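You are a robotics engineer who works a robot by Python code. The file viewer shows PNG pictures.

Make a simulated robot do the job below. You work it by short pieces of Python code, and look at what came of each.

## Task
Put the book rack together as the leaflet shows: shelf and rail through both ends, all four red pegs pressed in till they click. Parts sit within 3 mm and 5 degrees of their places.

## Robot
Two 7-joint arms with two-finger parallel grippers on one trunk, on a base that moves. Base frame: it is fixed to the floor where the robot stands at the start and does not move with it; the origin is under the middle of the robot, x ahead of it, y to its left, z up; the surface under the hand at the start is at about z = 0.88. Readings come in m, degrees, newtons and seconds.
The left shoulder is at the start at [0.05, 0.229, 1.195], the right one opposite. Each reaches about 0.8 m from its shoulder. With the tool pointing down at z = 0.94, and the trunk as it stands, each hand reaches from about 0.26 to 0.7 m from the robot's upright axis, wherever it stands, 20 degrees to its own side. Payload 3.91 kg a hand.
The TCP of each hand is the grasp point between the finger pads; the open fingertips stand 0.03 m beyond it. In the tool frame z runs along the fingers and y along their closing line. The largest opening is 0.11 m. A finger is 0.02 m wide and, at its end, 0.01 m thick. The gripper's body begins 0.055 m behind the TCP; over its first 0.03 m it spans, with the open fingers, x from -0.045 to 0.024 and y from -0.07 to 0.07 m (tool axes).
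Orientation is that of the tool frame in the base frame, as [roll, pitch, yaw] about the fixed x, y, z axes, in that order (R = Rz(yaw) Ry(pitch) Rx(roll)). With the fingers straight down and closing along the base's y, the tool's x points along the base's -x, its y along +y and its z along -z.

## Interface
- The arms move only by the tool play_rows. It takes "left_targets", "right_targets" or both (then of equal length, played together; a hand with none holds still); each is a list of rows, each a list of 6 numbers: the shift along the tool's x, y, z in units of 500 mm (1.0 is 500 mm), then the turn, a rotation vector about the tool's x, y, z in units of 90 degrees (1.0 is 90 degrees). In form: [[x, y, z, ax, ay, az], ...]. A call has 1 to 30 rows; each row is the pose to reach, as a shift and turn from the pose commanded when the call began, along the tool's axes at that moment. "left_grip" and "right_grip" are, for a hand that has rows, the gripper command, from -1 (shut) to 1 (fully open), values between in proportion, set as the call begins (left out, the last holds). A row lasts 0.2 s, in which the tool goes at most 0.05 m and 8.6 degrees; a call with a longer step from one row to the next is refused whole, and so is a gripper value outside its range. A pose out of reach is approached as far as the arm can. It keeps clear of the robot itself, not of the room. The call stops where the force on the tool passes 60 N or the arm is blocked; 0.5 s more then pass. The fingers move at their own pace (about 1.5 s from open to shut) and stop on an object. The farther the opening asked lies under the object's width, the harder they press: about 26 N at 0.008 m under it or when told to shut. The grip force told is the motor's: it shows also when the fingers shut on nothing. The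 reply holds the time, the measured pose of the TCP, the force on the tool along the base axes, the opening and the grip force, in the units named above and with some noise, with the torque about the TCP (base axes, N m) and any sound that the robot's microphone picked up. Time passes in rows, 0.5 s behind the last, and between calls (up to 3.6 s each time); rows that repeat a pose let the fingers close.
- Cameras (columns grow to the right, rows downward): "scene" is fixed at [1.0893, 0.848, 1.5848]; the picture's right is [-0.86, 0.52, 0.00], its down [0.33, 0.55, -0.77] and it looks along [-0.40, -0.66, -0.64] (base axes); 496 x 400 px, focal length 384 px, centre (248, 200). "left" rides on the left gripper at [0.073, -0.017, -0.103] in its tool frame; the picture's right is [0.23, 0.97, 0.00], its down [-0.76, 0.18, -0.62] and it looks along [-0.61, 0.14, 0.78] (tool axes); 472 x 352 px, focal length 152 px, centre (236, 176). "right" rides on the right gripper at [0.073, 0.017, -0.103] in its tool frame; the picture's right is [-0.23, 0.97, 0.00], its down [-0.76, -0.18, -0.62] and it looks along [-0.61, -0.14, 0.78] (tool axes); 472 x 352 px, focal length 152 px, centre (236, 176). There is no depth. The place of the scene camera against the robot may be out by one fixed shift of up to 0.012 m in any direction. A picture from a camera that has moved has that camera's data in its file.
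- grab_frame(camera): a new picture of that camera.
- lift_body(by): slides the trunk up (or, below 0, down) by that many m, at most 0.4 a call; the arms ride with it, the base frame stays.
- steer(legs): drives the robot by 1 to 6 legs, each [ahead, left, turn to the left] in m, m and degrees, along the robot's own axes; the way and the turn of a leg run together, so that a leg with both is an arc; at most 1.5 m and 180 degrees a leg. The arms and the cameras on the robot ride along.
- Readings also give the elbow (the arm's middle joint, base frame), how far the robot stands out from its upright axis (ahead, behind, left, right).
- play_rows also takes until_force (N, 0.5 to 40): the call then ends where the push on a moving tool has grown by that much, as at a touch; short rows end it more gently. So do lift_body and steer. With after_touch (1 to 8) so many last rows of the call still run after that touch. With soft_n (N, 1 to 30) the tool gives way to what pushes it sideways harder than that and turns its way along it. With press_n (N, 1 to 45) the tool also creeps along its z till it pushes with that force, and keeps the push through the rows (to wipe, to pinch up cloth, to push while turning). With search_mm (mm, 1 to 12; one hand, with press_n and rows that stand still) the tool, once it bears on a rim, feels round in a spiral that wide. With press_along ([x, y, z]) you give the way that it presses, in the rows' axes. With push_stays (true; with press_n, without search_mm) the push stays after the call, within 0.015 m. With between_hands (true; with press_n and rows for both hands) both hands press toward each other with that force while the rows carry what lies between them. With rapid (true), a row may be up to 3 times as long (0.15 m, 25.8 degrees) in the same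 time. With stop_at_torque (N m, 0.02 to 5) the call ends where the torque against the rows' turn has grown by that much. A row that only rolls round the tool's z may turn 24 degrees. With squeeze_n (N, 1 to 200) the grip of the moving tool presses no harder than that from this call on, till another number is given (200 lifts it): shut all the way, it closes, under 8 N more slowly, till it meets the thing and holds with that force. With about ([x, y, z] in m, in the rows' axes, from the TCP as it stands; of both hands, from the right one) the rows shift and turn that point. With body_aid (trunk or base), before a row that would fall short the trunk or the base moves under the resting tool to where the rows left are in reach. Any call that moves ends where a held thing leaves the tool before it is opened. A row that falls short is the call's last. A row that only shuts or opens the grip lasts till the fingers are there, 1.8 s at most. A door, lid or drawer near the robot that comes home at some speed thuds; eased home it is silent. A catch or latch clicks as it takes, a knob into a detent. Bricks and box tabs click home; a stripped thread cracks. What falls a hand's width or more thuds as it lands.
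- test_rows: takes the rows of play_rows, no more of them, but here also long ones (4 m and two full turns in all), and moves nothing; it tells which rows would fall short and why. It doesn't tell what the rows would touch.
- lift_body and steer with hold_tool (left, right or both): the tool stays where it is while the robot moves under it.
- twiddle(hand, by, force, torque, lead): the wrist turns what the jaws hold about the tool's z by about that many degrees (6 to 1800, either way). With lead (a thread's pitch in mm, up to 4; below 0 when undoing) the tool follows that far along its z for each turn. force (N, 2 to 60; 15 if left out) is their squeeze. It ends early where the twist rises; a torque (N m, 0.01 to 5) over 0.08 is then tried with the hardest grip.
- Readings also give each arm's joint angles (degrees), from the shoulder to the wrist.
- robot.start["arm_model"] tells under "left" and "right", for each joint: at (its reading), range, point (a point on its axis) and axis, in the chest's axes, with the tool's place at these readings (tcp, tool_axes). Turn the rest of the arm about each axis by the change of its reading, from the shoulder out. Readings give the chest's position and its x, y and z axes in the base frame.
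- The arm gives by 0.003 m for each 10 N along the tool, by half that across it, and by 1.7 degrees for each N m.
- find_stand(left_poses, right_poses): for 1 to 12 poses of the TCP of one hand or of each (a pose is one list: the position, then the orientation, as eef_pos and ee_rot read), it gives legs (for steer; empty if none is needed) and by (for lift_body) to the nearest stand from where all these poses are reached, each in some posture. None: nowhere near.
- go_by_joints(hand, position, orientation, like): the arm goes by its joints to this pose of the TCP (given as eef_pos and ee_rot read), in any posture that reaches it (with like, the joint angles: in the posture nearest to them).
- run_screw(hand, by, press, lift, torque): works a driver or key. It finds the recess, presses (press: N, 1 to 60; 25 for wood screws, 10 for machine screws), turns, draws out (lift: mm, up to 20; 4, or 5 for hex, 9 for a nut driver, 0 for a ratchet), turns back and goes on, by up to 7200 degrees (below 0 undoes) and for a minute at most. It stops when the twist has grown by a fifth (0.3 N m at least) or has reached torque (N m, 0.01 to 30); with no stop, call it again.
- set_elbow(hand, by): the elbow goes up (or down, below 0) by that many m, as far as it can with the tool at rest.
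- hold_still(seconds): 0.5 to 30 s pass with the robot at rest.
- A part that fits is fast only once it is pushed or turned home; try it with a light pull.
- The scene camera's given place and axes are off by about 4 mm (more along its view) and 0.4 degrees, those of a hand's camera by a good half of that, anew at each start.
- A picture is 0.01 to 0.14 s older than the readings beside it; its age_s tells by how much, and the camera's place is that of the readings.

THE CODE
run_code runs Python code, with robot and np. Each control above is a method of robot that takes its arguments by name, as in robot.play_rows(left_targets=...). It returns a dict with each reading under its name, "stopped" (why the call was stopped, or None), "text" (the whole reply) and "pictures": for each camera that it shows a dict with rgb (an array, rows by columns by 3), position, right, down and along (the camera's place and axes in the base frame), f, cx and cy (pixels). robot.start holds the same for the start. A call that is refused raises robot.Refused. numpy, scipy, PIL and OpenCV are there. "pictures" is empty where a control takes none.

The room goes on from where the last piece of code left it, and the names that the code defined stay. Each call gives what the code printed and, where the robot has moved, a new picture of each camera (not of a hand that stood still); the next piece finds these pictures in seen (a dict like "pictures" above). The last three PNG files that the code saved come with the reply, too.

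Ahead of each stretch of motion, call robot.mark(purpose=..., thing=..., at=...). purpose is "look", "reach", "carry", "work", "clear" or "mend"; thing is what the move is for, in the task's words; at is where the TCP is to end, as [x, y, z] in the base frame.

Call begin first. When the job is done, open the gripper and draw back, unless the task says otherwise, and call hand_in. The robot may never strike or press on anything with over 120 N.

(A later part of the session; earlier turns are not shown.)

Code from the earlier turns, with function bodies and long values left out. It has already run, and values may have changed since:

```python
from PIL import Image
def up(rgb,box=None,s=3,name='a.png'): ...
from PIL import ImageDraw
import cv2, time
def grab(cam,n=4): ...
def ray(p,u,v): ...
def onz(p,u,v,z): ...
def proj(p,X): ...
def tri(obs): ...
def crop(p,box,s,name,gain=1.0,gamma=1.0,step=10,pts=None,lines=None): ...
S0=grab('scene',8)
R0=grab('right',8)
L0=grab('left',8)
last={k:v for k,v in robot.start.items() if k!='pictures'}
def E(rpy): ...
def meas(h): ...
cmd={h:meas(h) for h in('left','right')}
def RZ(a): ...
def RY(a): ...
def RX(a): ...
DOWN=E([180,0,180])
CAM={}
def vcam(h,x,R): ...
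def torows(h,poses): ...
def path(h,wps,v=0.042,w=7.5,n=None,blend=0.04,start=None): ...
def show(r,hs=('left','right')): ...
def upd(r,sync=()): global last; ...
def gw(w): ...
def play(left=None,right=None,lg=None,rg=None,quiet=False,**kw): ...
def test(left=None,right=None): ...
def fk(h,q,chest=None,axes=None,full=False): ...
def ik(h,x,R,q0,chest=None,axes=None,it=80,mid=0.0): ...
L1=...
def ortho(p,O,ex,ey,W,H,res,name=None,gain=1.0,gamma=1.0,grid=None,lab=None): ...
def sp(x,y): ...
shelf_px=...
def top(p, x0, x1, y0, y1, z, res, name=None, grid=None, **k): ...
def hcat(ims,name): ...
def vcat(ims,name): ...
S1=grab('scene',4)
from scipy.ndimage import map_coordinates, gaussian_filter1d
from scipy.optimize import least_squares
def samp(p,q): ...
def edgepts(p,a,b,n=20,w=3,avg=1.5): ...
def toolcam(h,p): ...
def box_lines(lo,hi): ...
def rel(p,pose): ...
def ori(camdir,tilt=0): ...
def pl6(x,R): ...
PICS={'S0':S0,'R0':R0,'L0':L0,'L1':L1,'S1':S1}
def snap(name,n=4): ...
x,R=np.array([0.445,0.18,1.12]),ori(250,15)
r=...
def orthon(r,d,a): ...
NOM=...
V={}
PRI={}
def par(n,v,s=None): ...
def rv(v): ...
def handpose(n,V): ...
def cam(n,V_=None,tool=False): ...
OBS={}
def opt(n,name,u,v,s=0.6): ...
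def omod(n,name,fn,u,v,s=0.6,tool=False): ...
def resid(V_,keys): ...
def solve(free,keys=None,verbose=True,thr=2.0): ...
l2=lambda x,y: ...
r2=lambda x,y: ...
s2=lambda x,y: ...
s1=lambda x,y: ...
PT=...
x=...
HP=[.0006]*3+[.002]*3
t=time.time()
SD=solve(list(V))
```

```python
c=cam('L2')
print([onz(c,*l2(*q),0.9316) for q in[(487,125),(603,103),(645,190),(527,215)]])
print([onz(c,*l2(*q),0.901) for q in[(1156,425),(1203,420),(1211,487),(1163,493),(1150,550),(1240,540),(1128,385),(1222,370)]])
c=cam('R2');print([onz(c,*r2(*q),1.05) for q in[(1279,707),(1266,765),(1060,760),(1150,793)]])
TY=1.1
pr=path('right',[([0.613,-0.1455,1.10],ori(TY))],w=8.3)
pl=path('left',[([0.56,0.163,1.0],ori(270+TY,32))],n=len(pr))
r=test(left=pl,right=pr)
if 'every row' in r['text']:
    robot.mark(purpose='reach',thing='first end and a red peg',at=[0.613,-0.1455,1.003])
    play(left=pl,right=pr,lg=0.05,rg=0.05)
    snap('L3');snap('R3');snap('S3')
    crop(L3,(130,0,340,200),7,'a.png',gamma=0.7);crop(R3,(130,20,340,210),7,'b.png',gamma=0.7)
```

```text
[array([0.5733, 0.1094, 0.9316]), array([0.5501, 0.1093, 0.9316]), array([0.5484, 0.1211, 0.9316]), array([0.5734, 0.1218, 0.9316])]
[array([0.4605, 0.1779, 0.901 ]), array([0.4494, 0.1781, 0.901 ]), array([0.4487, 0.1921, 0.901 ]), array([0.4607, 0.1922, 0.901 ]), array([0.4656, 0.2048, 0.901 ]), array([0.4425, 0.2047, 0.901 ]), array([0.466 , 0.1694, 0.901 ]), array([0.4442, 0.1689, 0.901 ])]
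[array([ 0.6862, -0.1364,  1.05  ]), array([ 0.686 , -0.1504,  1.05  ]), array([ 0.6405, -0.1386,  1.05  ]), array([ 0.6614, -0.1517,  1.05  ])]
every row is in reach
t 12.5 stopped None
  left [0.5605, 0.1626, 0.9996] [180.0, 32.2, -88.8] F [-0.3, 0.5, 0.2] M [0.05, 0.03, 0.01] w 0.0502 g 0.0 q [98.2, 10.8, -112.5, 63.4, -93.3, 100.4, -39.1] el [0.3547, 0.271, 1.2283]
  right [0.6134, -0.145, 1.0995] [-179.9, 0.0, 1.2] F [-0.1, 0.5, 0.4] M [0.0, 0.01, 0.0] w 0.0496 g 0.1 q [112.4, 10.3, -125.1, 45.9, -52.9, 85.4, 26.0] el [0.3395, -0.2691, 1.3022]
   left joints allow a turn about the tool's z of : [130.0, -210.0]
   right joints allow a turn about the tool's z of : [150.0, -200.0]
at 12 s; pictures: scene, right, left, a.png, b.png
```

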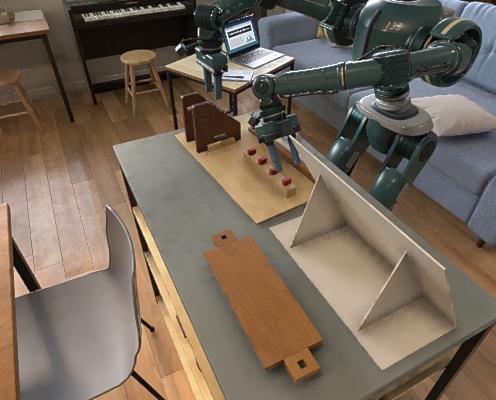

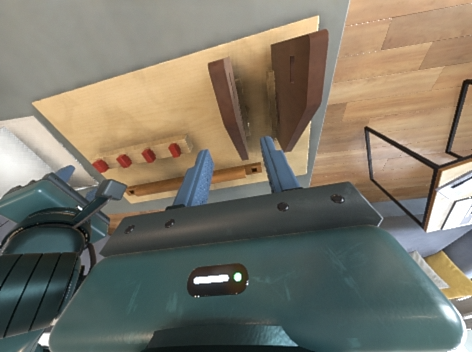

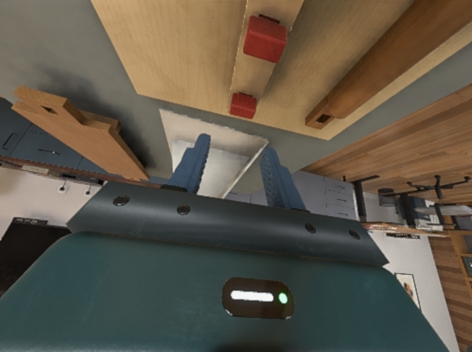

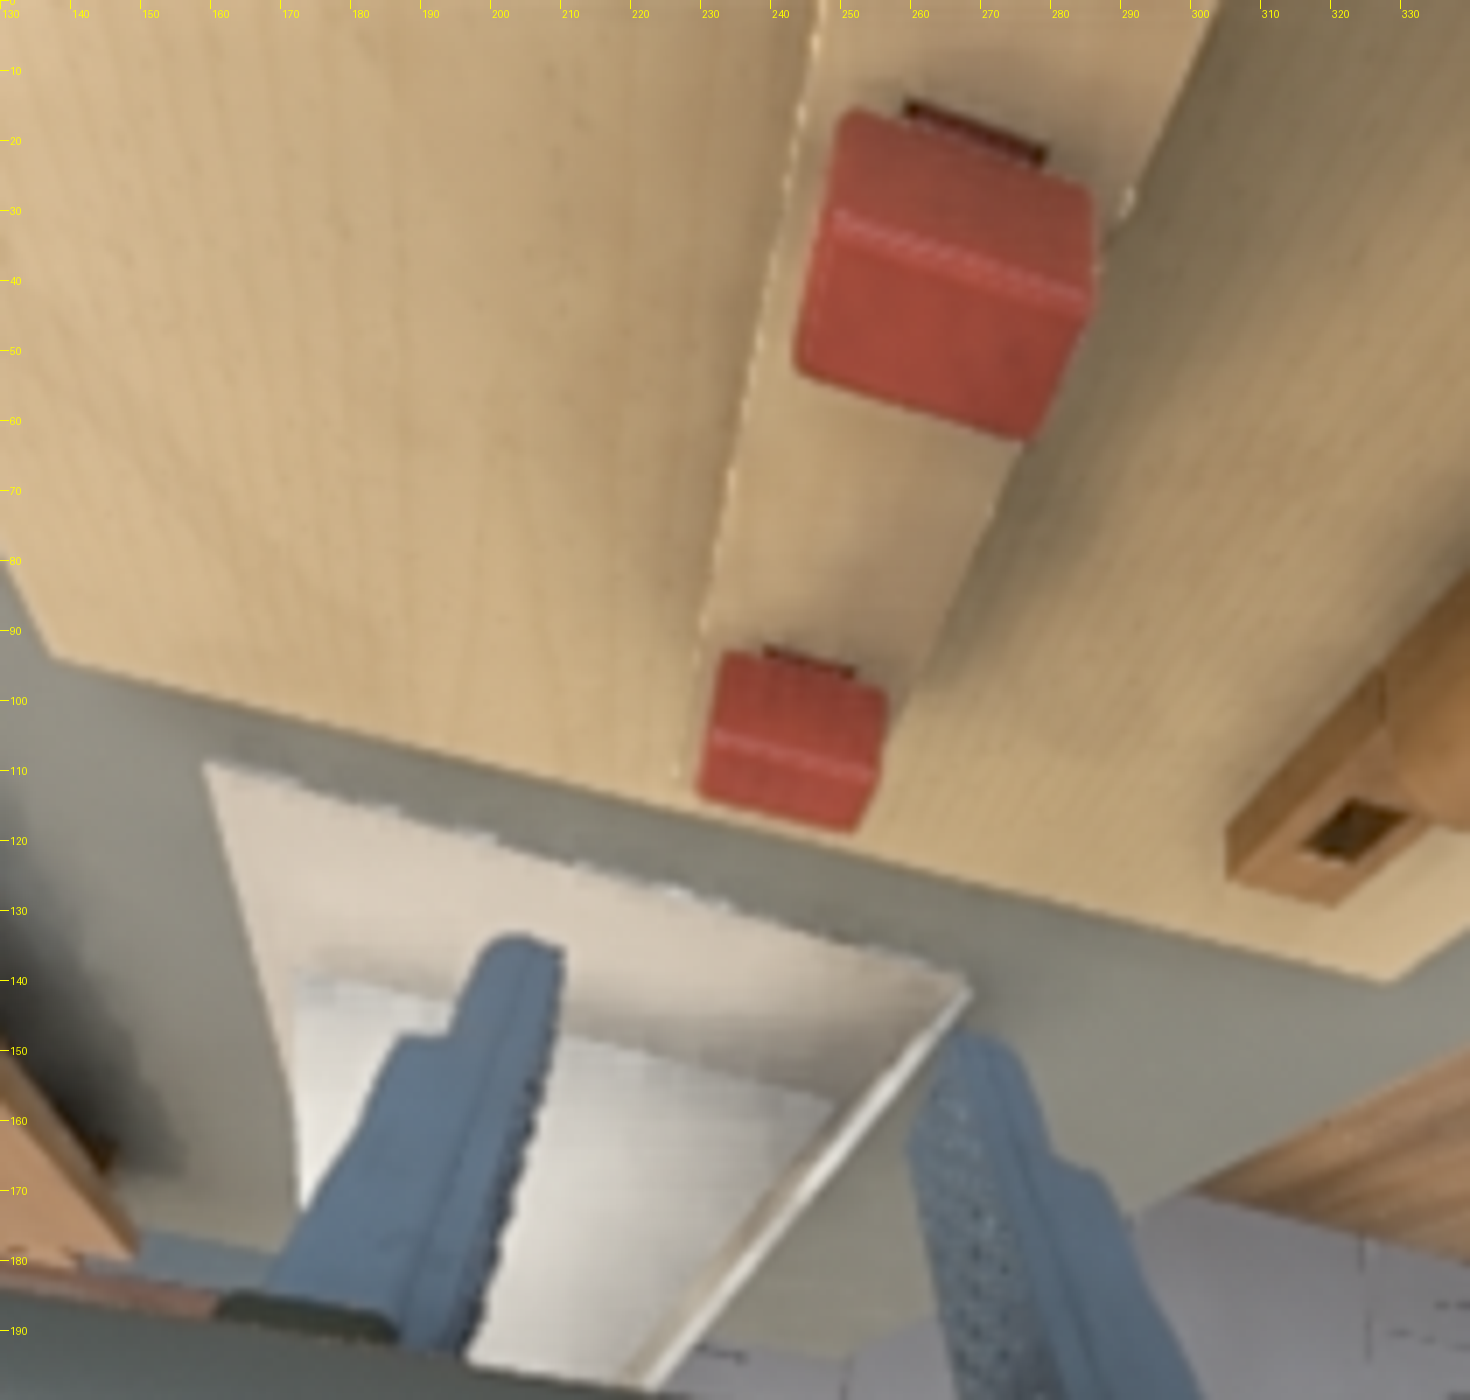

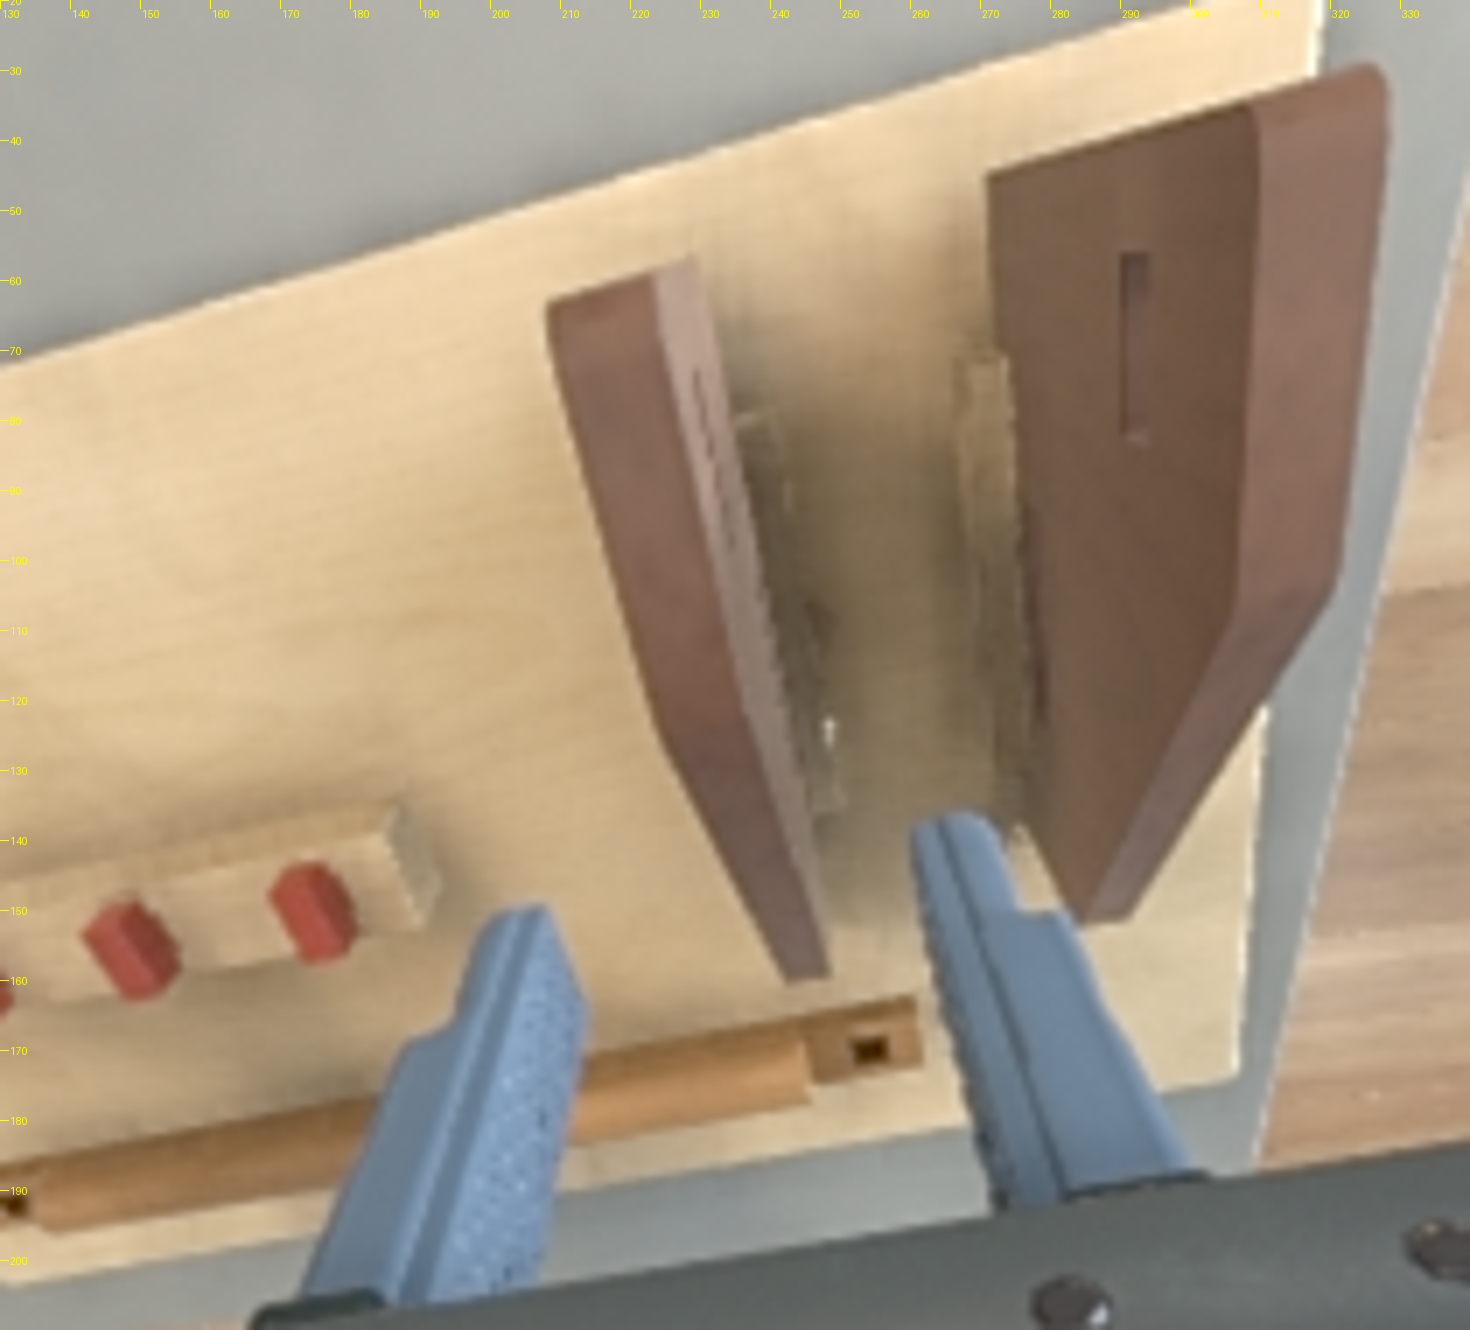

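```python
from scipy.spatial import ConvexHull
def loop(P): return [(P[i],P[(i+1)%len(P)]) for i in range(len(P))]
def prism(A,B): return loop(A)+loop(B)+list(zip(A,B))
def bx(x0,x1,y0,y1,z0,z1):
    A=[(x0,y0,z0),(x1,y0,z0),(x1,y1,z0),(x0,y1,z0)];B=[(a,b,z1) for a,b,_ in A];return prism(A,B),A+B
def m_end(V):
    W,T,H,Hf,Wt=V['end'];mx,mz,mw,mh,rx,rz,rw,rh=V['mort']
    o=[(-W/2,0),(W/2,0),(W/2,H),(W/2-Wt,H),(-W/2,Hf)]
    A=[(x,T/2,z) for x,z in o];B=[(x,-T/2,z) for x,z in o];e=prism(A,B)
    for y in(T/2,-T/2):
        for cx,cz,w,h in((mx,mz,mw,mh),(rx,rz,rw,rh)): e+=loop([(cx-w/2,y,cz-h/2),(cx+w/2,y,cz-h/2),(cx+w/2,y,cz+h/2),(cx-w/2,y,cz+h/2)])
    return e,[A+B]
def m_head(V):
    a,b,h=V['head'];e,s=bx(-a/2,a/2,-b/2,b/2,0,h);return e,[s]
def m_peg(V):
    e,s=m_head(V);a,b,l=V['shank'];e2,s2=bx(-a/2,a/2,-b/2,b/2,-l,0);return e+e2,s+[s2]
def m_shelf(V):
    W,zt,T,tw,tl=V['shelf'];L=V['len'][0];hy,hw,hl=V['hole']
    o=[(W/2,-L/2),(W/2,L/2),(tw/2,L/2),(tw/2,L/2+tl),(-tw/2,L/2+tl),(-tw/2,L/2)];o+=[(-a,-b) for a,b in o]
    e=prism([(a,b,zt) for a,b in o],[(a,b,zt-T) for a,b in o])
    for s in(1,-1):
        y=s*(L/2+hy);e+=loop([(-hw/2,y-hl/2,zt),(hw/2,y-hl/2,zt),(hw/2,y+hl/2,zt),(-hw/2,y+hl/2,zt)])
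    return e,[bx(-W/2,W/2,-L/2,L/2,zt-T,zt)[1],bx(-tw/2,tw/2,-L/2-tl,L/2+tl,zt-T,zt)[1]]
def m_rail(V):
    D,T,tw,tl=V['rail'];L=V['len'][0];hy,hw,hl=V['hole'];e=[]
    for s in(1,-1):
        A=[(a*tw/2,s*(L/2+tl),b*T/2) for a,b in((-1,-1),(1,-1),(1,1),(-1,1))];e+=loop(A)+[(p,(p[0],s*L/2,p[2])) for p in A]
        y=s*(L/2+hy);e+=loop([(-hw/2,y-hl/2,T/2),(hw/2,y-hl/2,T/2),(hw/2,y+hl/2,T/2),(-hw/2,y+hl/2,T/2)])
    return e,[bx(-tw/2,tw/2,-L/2-tl,L/2+tl,-T/2,T/2)[1],[(D/2*c,s*L/2,D/2*d) for s in(1,-1) for c,d in CIRC]]
CIRC=[(np.cos(a),np.sin(a)) for a in np.arange(12)*np.pi/6]
def m_tray(V):
    a,b=V['tray'];return loop([(0,0,0),(a,0,0),(a,-b,0),(0,-b,0)]),[]
par('end',[.16,.014,.162,.063,.048],.003);par('mort',[0,.036,.054,.014,.047,.126,.024,.014],[.001,.003,.003,.003,.004,.004,.003,.003])
par('head',[.024,.012,.014],.002);par('shank',[.01,.012,.025],.004);par('shelf',[.123,.042,.012,.052,.042],.003);par('len',[.305],.004);par('hole',[.0215,.012,.014],.002);par('rail',[.026,.012,.022,.041],.002);par('tray',[.3,.529],.005)
MOD={}  # name -> (model fn, holder)
def obj(name,fn,pose,s,hand=None): MOD[name]=(fn,hand);par('o'+name,pose,s)
_mc={}
def medges(fn,V):
    key=(fn,)+tuple(V[k].tobytes() for k in('end','mort','head','shank','shelf','len','hole','rail','tray'))
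    if key not in _mc:
        if len(_mc)>3000:_mc.clear()
        e,s=fn(V);_mc[key]=(np.array(e),[np.array(a) for a in s])
    return _mc[key]
def hpose(n,hand,V):
    p=PICS[n]
    if p['h']==hand: return handpose(n,V)
    m=p.get('twin',{}).get(hand,hand[0].upper()+n[1:])
    if m in PICS: return handpose(m,V)
    x,R=p['meass'][hand];return x,R.as_matrix()
def opose(name,n=None,V_=None):
    V_=V if V_ is None else V_
    z=V_['o'+name];R=rv(z[3:]);x=z[:3];hand=MOD[name][1]
    if hand:
        if n is None: hx,hR=meas(hand);hR=hR.as_matrix()
        else: hx,hR=hpose(n,hand,V_)
        x=hx+hR@x;R=hR@R
    return x,R
def wedges(name,n,V_):
    x,R=opose(name,n,V_);return medges(MOD[name][0],V_)[0]@R.T+x
def handsolids(x,R,w):
    B=[bx(-.0115,.0115,w/2-.0005,w/2+.011,-.06,.031)[1],bx(-.0115,.0115,-w/2-.011,-w/2+.0005,-.06,.031)[1],bx(-.0115,.0115,w/2,w/2+.017,-.06,.01)[1],bx(-.0115,.0115,-w/2-.017,-w/2,-.06,.01)[1],bx(-.045,.022,-.07,.07,-.13,-.056)[1],bx(-.04,.04,-.04,.04,-.23,-.12)[1]]
    return [np.array(b)@R.T+x for b in B]
def occluded(o,X,solids):
    occ=np.zeros(len(X),bool);D=X-o
    for S in solids:
        eq=ConvexHull(S).equations;num=-(eq[:,:3]@o+eq[:,3]+0.0001);den=D@eq[:,:3].T
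        with np.errstate(all='ignore'): t=num/den
        t0=np.where(den<0,t,-np.inf).max(1);t1=np.where(den>0,t,np.inf).min(1)
        occ|=(np.maximum(t0,0)<np.minimum(t1,1))
    return occ
def visible(n,names,step=1.5,extra=()):
    c=cam(n);sol=list(extra);p=PICS[n]
    for nm in names:
        x,R=opose(nm,n);sol+=[s@R.T+x for s in medges(MOD[nm][0],V)[1]]
    for h in('left','right'):
        if p['h']==h or 'meass' in p: sol+=handsolids(*hpose(n,h,V),p['last'][h+'_width'] if 'last' in p else 0.11)
    out=[]
    for nm in names:
        for i,(a,b) in enumerate(wedges(nm,n,V)):
            f=np.linspace(0,1,400);X=a+f[:,None]*(b-a);ok=(X-c['position'])@c['along']>0.02
            if ok.sum()<3:continue
            X=X[ok];f=f[ok];q=proj(c,X);H,W=p['rgb'].shape[:2];ok=(q[:,0]>2)&(q[:,0]<W-2)&(q[:,1]>2)&(q[:,1]<H-2)
            if ok.sum()<3:continue
            X=X[ok];f=f[ok];q=q[ok];s=np.linalg.norm(q-q[0],axis=1)
            if s[-1]<1: continue
            j=np.unique(np.searchsorted(s,np.linspace(0,s[-1]*.999,max(2,int(s[-1]/step)))))
            out.append(dict(nm=nm,i=i,X=X[j],f=f[j],q=q[j],t=(q[-1]-q[0])/s[-1],de=np.minimum(s[j],s[-1]-s[j])))
    if not out: return out
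    oc=occluded(c['position'],np.concatenate([e['X'] for e in out]),sol);k=0
    for e in out: m=len(e['X']);e['vis']=~oc[k:k+m];k+=m
    return out
def match(n,names,use=None,w=2.0,gmin=4,sep=2.5,sig=0.5,mask=None,extra=(),skip=()):
    use=names if use is None else use
    for k in [k for k in OBS if k[0]==n and len(k)==3 and k[1] in use]: del OBS[k]
    E_=visible(n,names,extra=extra);p=PICS[n];s=np.arange(-w-2,w+2.01,0.1);cnt=0
    for e in E_:
        if e['nm'] not in use or (e['nm'],e['i']) in skip: continue
        ok=e['vis']&(e['de']>1.5)
        oth=[o['q'][o['vis']] for o in E_ if o is not e and abs(o['t']@e['t'])>0.85 and o['vis'].any()]
        if oth:
            oth=np.concatenate(oth);d=e['q'][:,None]-oth[None];dn=np.abs(d@[-e['t'][1],e['t'][0]]);ok&=~((np.abs(d@e['t'])<1.2)&(dn<sep)&(dn>0.15)).any(1)
        if mask is not None: ok&=np.array([mask(*q) for q in e['q']],bool)
        if ok.sum()<2: continue
        t=e['t'];nn=np.array([-t[1],t[0]]);Q=e['q'][ok]
        pr=np.mean([samp(p,Q[:,None]+k*t+s[None,:,None]*nn) for k in(-.7,0,.7)],0)
        g=np.linalg.norm(gaussian_filter1d(pr,6,axis=1,order=1),axis=2)*10;g[:,np.abs(s)>w]=0
        j=g.argmax(1);good=(g.max(1)>gmin)&(np.abs(s[j])<w-0.15)
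        if good.sum()<2: continue
        pts=(Q+s[j][:,None]*nn)[good];f0,f1=e['f'][0],e['f'][-1]
        def fn(V_,nm=e['nm'],i=e['i'],f=np.array([[f0],[f1]])):
            x,R=opose(nm,n,V_);a,b=medges(MOD[nm][0],V_)[0][i];return (a+f*(b-a))@R.T+x
        OBS[(n,e['nm'],e['i'])]=(n,'e',fn,pts,sig*max(1,np.sqrt(len(pts)/5)),False);cnt+=1
    return cnt
def view(n,names,box,s,file,gamma=0.7,gain=1.0,extra=(),dots=True,marks=()):
    crop(PICS[n],box,s,file,gamma=gamma,gain=gain);im=Image.open(file);d=ImageDraw.Draw(im)
    T=lambda q:((q[0]-box[0])*s,(q[1]-box[1])*s)
    for e in visible(n,names,extra=extra):
        for k in range(len(e['q'])-1):
            if e['vis'][k] and e['vis'][k+1]: d.line([T(e['q'][k]),T(e['q'][k+1])],fill=(0,255,255))
    if dots:
        for k,o in OBS.items():
            if k[0]==n and o[1]=='e' and k[1] in names:
                for q in o[3]: x,y=T(q);d.ellipse([x-1,y-1,x+1,y+1],fill=(255,255,0))
    for X in marks:
        x,y=T(proj(cam(n),X));d.ellipse([x-3,y-3,x+3,y+3],outline=(0,255,0))
    im.save(file);return im
ty=np.radians(1.1);FLAT=[.01,.01,.004,.001,.001,.03]
obj('tray',m_tray,[.3992,.2363,.8875,0,0,ty],FLAT)
obj('A0',m_end,[.607,-.1456,.888,0,0,ty],[.01,.01,.004,.02,.002,.03]);obj('B0',m_end,[.608,-.2245,.888,0,0,ty],[.01,.01,.004,.02,.002,.03])
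for i in range(4): obj(f'p{i+1}',m_head,[.5599+i*.0011,.1755-i*.0604,.9175,0,0,ty],[.003,.003,.003,.003,.003,.03])
obj('rail0',m_rail,[.4576,.0122,.8975,0,0,ty],[.01,.01,.004,.002,.2,.03])
hR=V['PshhR'];hL=onz(cam('S0'),*shelf_px['hL'],.922);print(hR,hL,np.linalg.norm(hR-hL))
obj('sh0',m_shelf,[*((hR+hL)/2)[:2],.88,0,0,-np.arctan2(*(hL-hR)[:2])],[.01,.01,.001,.001,.001,.03])
for n in('L3','R3'):par('d'+n,np.zeros(6),HP)
ALL=['tray','A0','B0','p1','p2','p3','p4','rail0','sh0']
view('L3',ALL,(0,0,400,200),4,'a.png');view('R3',ALL,(20,0,350,210),5,'b.png');view('R2',ALL,(160,0,390,190),6,'c.png')
```

```text
[0.8107 0.2722 0.923 ] [0.8401 0.6149 0.922 ] 0.3439206731637609
at 12 s; pictures: a.png, b.png, c.png
```

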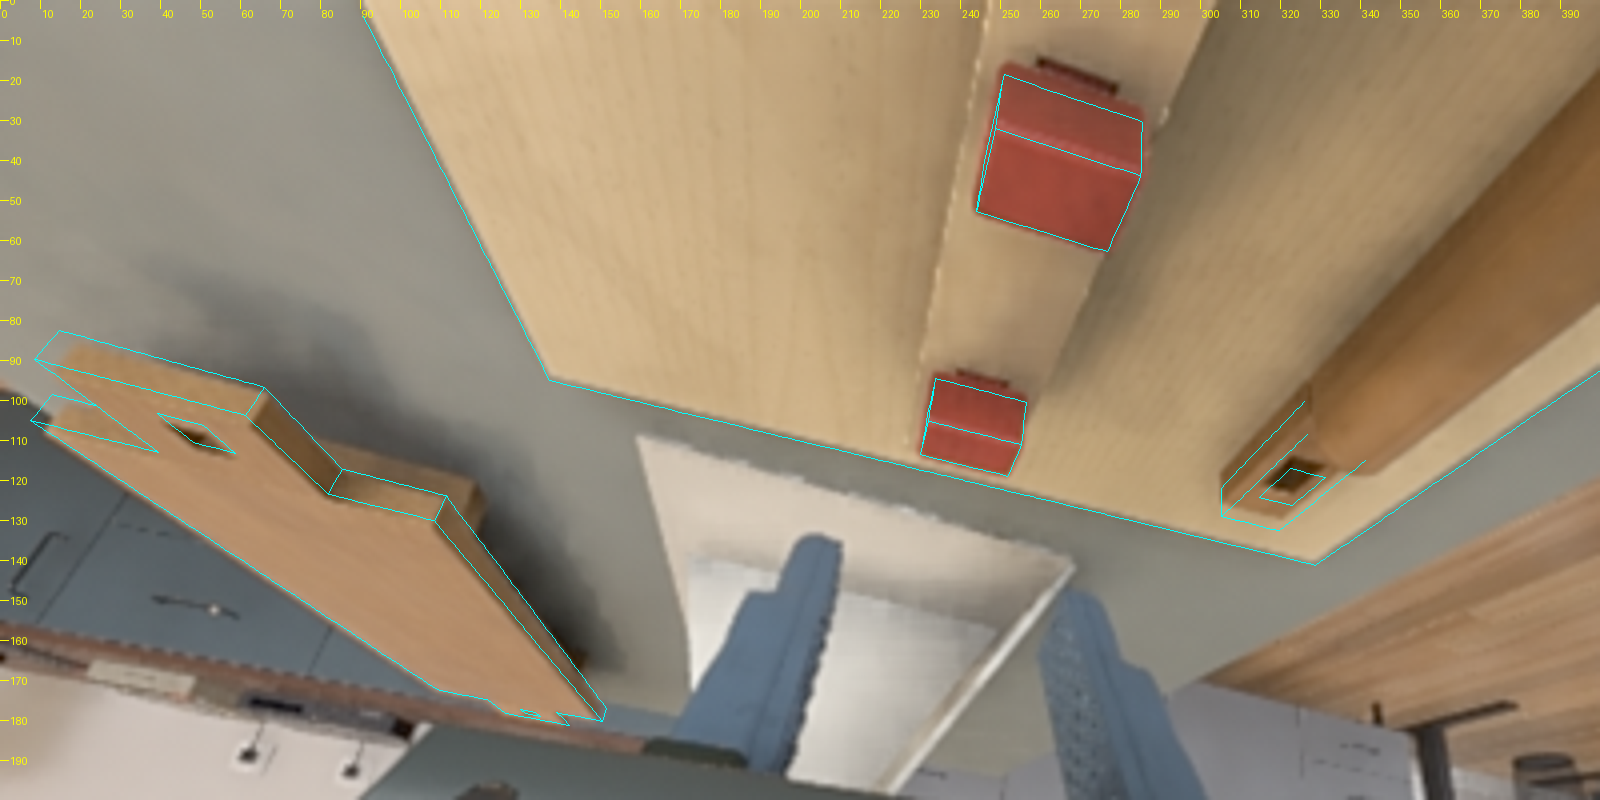

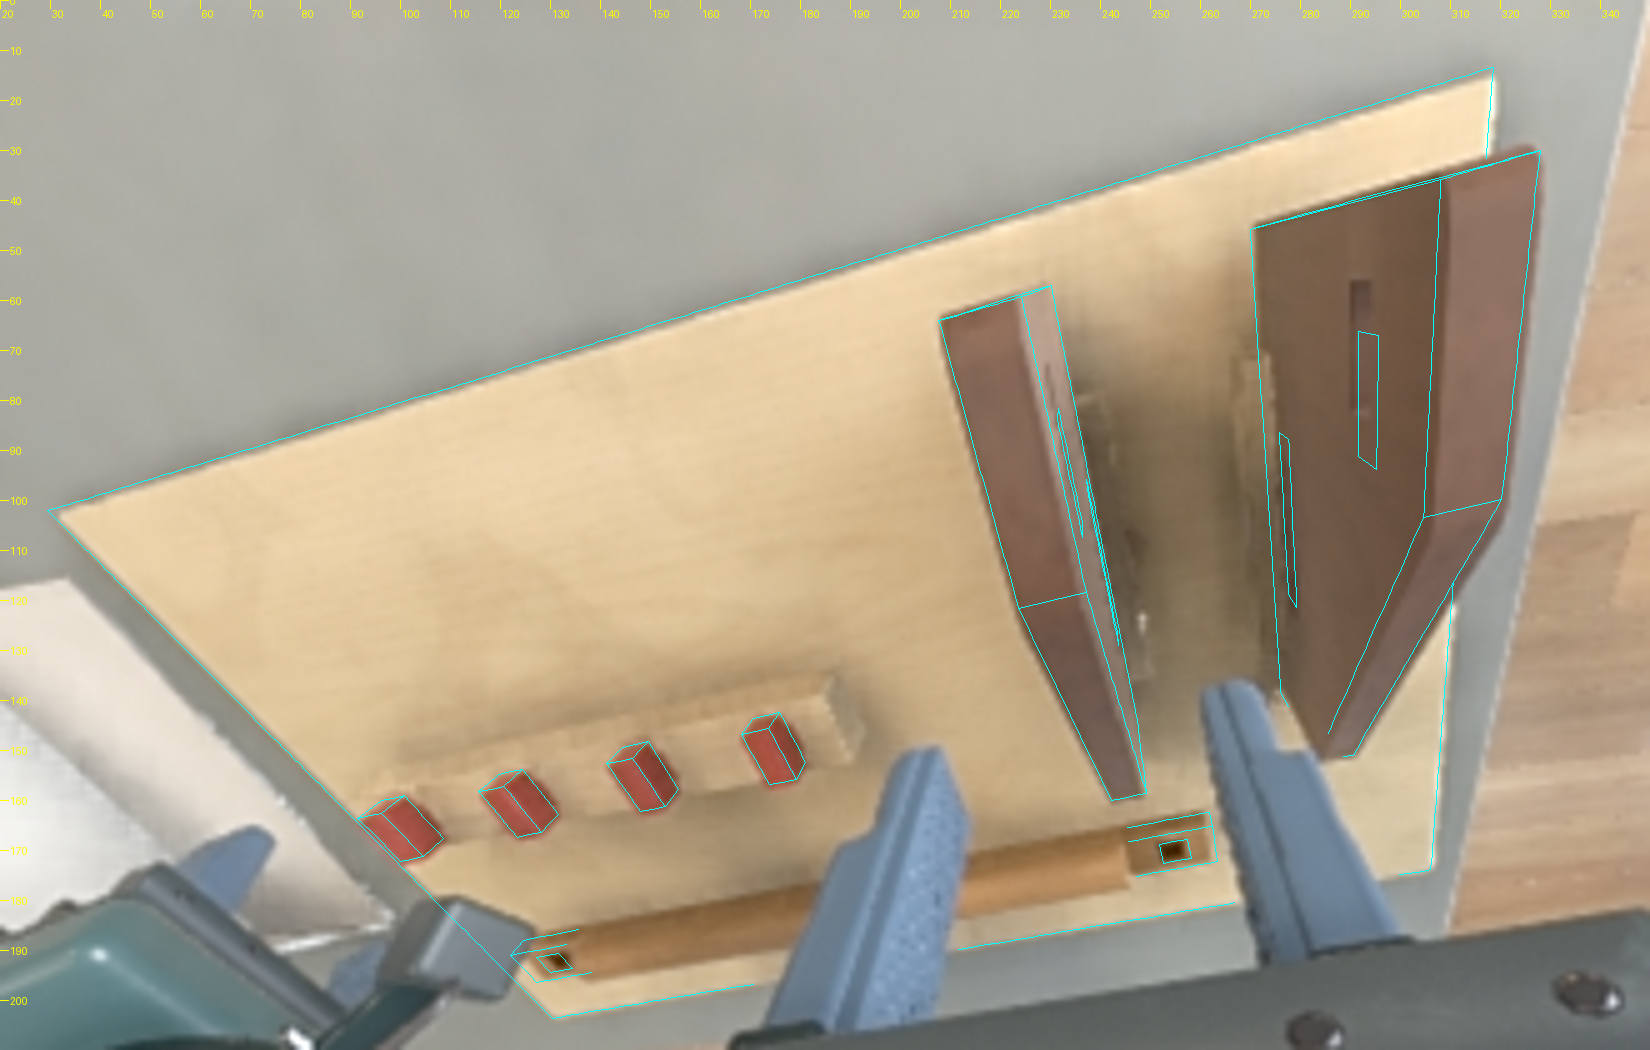

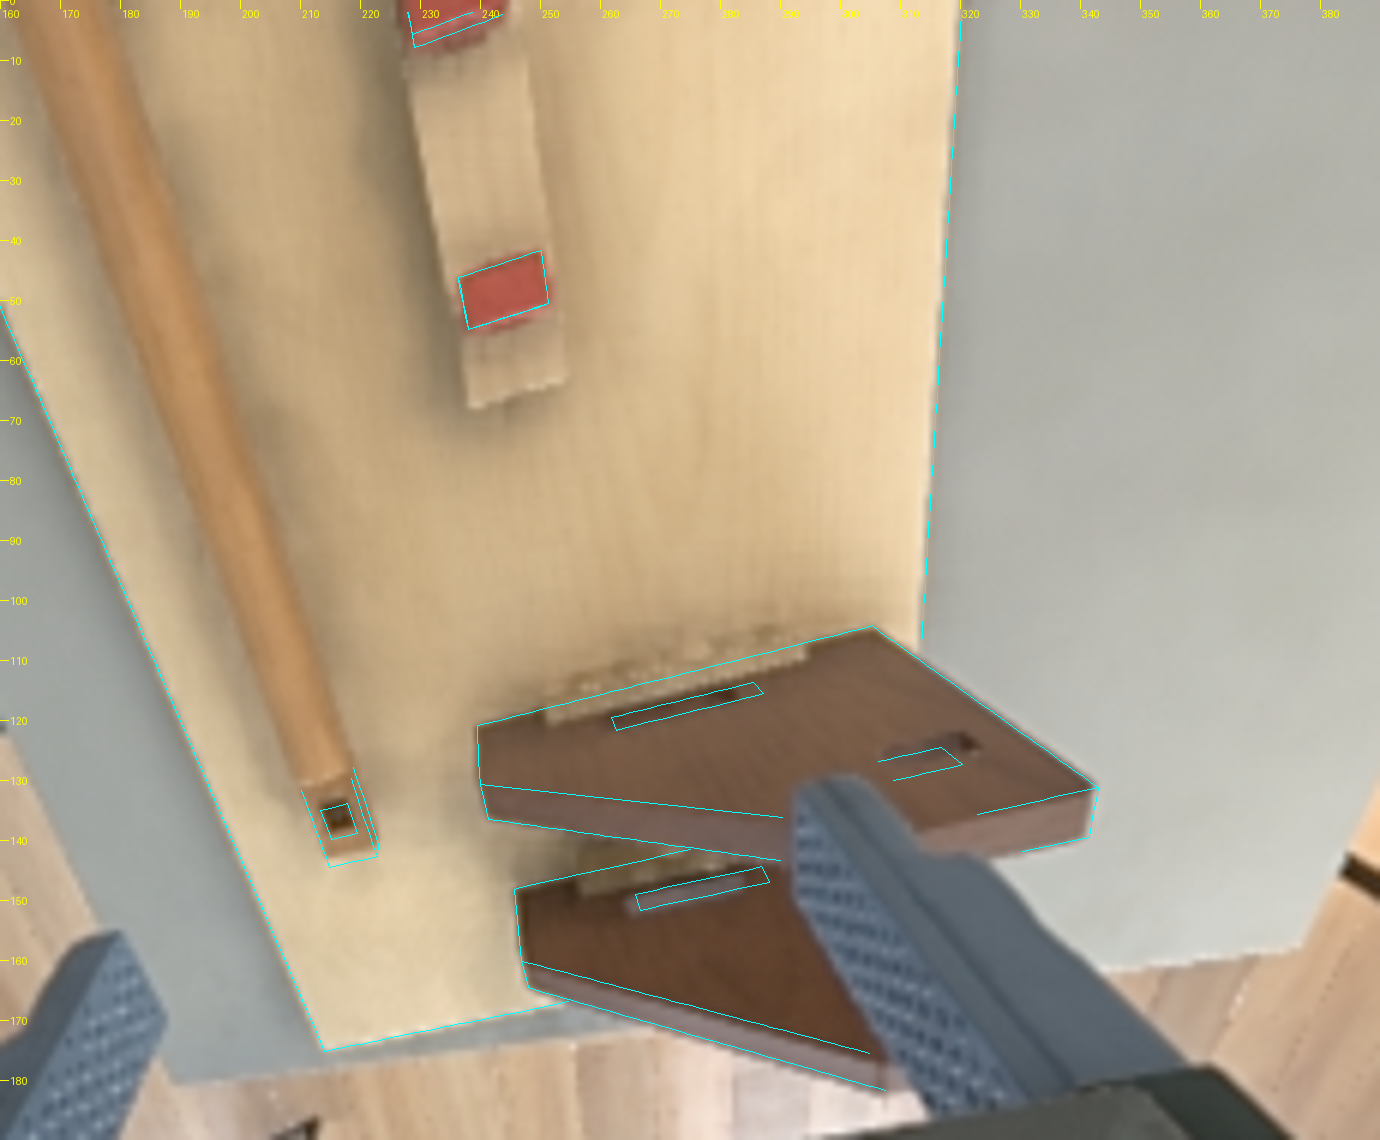

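```python
par('mort',[-.004,.036,.052,.014,.054,.120,.024,.014],.003);par('end',[.16,.014,.162,.063,.05],.003);par('head',[.0245,.0125,.016],.002);par('len',[.302],.004);par('shelf',[.121,.042,.012,.050,.042],.003)
for i in range(4): V[f'op{i+1}'][2]=.9155;PRI[f'op{i+1}'][0][2]=.9155
for k in list(OBS):
    if k[1] in('shRN','eAbotN','eBbotN','eBtopN','eBtopF','peg1','peg2','peg4'): del OBS[k]
def plane_hit(n,name,u,v,axis,val):
    x,R=opose(name,n);o,d=ray(cam(n),u,v);o=R.T@(o-x);d=R.T@d;return o+d*(val-o[axis])/d[axis]
def mpt(n,name,loc,u,v,s=0.6,tag=None):
    def fn(V_):
        x,R=opose(name,n,V_);return x+R@np.array(loc(V_) if callable(loc) else loc)
    omod(n,tag or f'{name}@{u:.1f},{v:.1f}',fn,u,v,s)
mpt('L3','sh0',lambda V:(V['shelf'][3]/2,-V['len'][0]/2-V['shelf'][4],V['shelf'][1]),13.3,92.5)
mpt('L3','rail0',lambda V:(0,V['len'][0]/2+V['hole'][0],V['rail'][1]/2),130+1353/7,831/7)
opt('L3','trayFL',130+50/7,657/7);opt('L3','trayNL',130+1388/7,985/7);opt('R3','trayFL',30.8,102.5);opt('R3','trayNR',130+1238/7,20+1078/7);opt('R3','railR',130+870/7,20+1050/7);opt('L3','railL',130+1353/7,831/7);opt('L3','standFR',130+202/7,762/7);opt('L3','leafBR',130+972/7,985/7)
LEAF=np.array([[.486,.28,.88],[.515,.70,.88],[.667,.69,1.145],[.638,.272,1.145]]);LEAFS=np.r_[LEAF,LEAF+[.004,0,0]]
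def freeall(): 
    used=set(k[1] for k in OBS)
    return [n for n in V if not(n[0]=='P' and n[1:] not in used)]
solve(freeall())
SK=[(o,i) for o in('A0','B0') for i in(0,5)]
for w in(2.2,1.6,1.3):
    for n in('L0','R0','L2','R2','L3','R3','S0'):
        match(n,ALL,w=w,extra=[LEAFS],skip=SK,sig=0.5 if n in('L3','R3','L2','R2') else 0.6)
    t=time.time();SD=solve(freeall(),verbose=w<1.5)
print(time.time()-t)
for n in SD:
    if n[0]!='P':print(n,V[n],SD[n].round(4))
view('L3',ALL,(0,0,400,200),4,'a.png');view('R3',ALL,(20,0,350,210),5,'b.png');view('S0',ALL,(170,80,340,390),5,'c.png')
```

```text
rms 0.37 290
  big ('S2', 'tip(306.0, 121.7)') [ 1.7 -0.1]
rms 0.29 4299
6.687403917312622
cleft [-0.0002  0.0001  0.0052 -0.003  -0.0022 -0.0027  0.0015] [0.0004 0.0006 0.0008 0.0018 0.0021 0.0016 0.0028]
cright [ 0.0003 -0.0003 -0.0017 -0.0009  0.0001 -0.0018 -0.    ] [0.0004 0.0006 0.0009 0.0016 0.0018 0.0017 0.0022]
cscene [ 0.0011  0.0087  0.0063 -0.0057 -0.0046  0.0026  0.0007] [0.0024 0.0024 0.0037 0.0021 0.0022 0.002  0.0034]
pad [0.0095 0.0554 0.0296] [0.0002 0.0003 0.0008]
dL0 [ 0.0002  0.      0.0004 -0.0011 -0.0021 -0.0005] [0.0006 0.0005 0.0006 0.0017 0.0019 0.0015]
dR0 [ 0.0001  0.0002 -0.0004  0.0006  0.0005  0.0009] [0.0005 0.0005 0.0006 0.0016 0.0016 0.0015]
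dL2 [-0.0002 -0.0007 -0.0005 -0.0005 -0.0012  0.0007] [0.0005 0.0006 0.0006 0.0018 0.0016 0.0015]
dR2 [-0.0004  0.0002  0.0001  0.0001  0.0011  0.0006] [0.0005 0.0005 0.0004 0.0016 0.0017 0.0016]
end [0.1619 0.0132 0.1641 0.0642 0.0512] [0.0005 0.0002 0.0015 0.0015 0.0004]
mort [-0.004   0.0352  0.052   0.0168  0.0537  0.1177  0.0241  0.0153] [0.003  0.0015 0.003  0.0009 0.0017 0.0015 0.0027 0.0007]
head [0.0244 0.0135 0.0169] [0.0003 0.0001 0.0002]
shank [0.01  0.012 0.025] [0.004 0.004 0.004]
shelf [0.1198 0.0424 0.0133 0.0497 0.0412] [0.0006 0.0012 0.0002 0.0004 0.0002]
len [0.2993] [0.0008]
hole [0.0219 0.0117 0.0137] [0.0004 0.0003 0.0004]
rail [0.026  0.0131 0.0241 0.0413] [0.002  0.0006 0.0004 0.0004]
tray [0.2998 0.5305] [0.0006 0.001 ]
otray [0.3993 0.2363 0.8864 0.0002 0.0001 0.016 ] [0.0006 0.0006 0.0008 0.0009 0.0009 0.0017]
oA0 [ 0.6067 -0.1445  0.888   0.0054  0.0001  0.0195] [0.0005 0.0007 0.0016 0.004  0.0016 0.0034]
oB0 [ 0.608  -0.2251  0.8884  0.0006 -0.0004  0.0198] [0.0006 0.0008 0.0016 0.0046 0.0015 0.0042]
op1 [ 0.5603  0.1738  0.9159 -0.0002  0.      0.0125] [0.0005 0.0005 0.0008 0.003  0.003  0.0167]
op2 [0.5613 0.1145 0.9157 0.0025 0.0001 0.0172] [0.0004 0.0005 0.0008 0.0035 0.003  0.0096]
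op3 [ 0.5622  0.0538  0.9162 -0.0001 -0.      0.0165] [0.0007 0.0005 0.0009 0.003  0.003  0.0241]
op4 [ 0.5629 -0.0055  0.9155  0.0001  0.0002  0.0261] [0.0005 0.0004 0.0009 0.003  0.003  0.0204]
orail0 [ 0.4574  0.013   0.8941 -0.0004  0.0185  0.0152] [0.0005 0.0005 0.0008 0.0016 0.0225 0.0021]
osh0 [ 0.826   0.444   0.88    0.0002  0.     -0.0862] [0.0011 0.001  0.001  0.0009 0.001  0.0024]
dL3 [ 0.0004  0.0003  0.0004 -0.0014  0.0022  0.0004] [0.0004 0.0005 0.0005 0.0017 0.0017 0.0015]
dR3 [ 0.     -0.0002 -0.     -0.0006  0.0006 -0.0018] [0.0005 0.0005 0.0004 0.0017 0.0016 0.0016]
at 12 s; pictures: a.png, b.png, c.png
```

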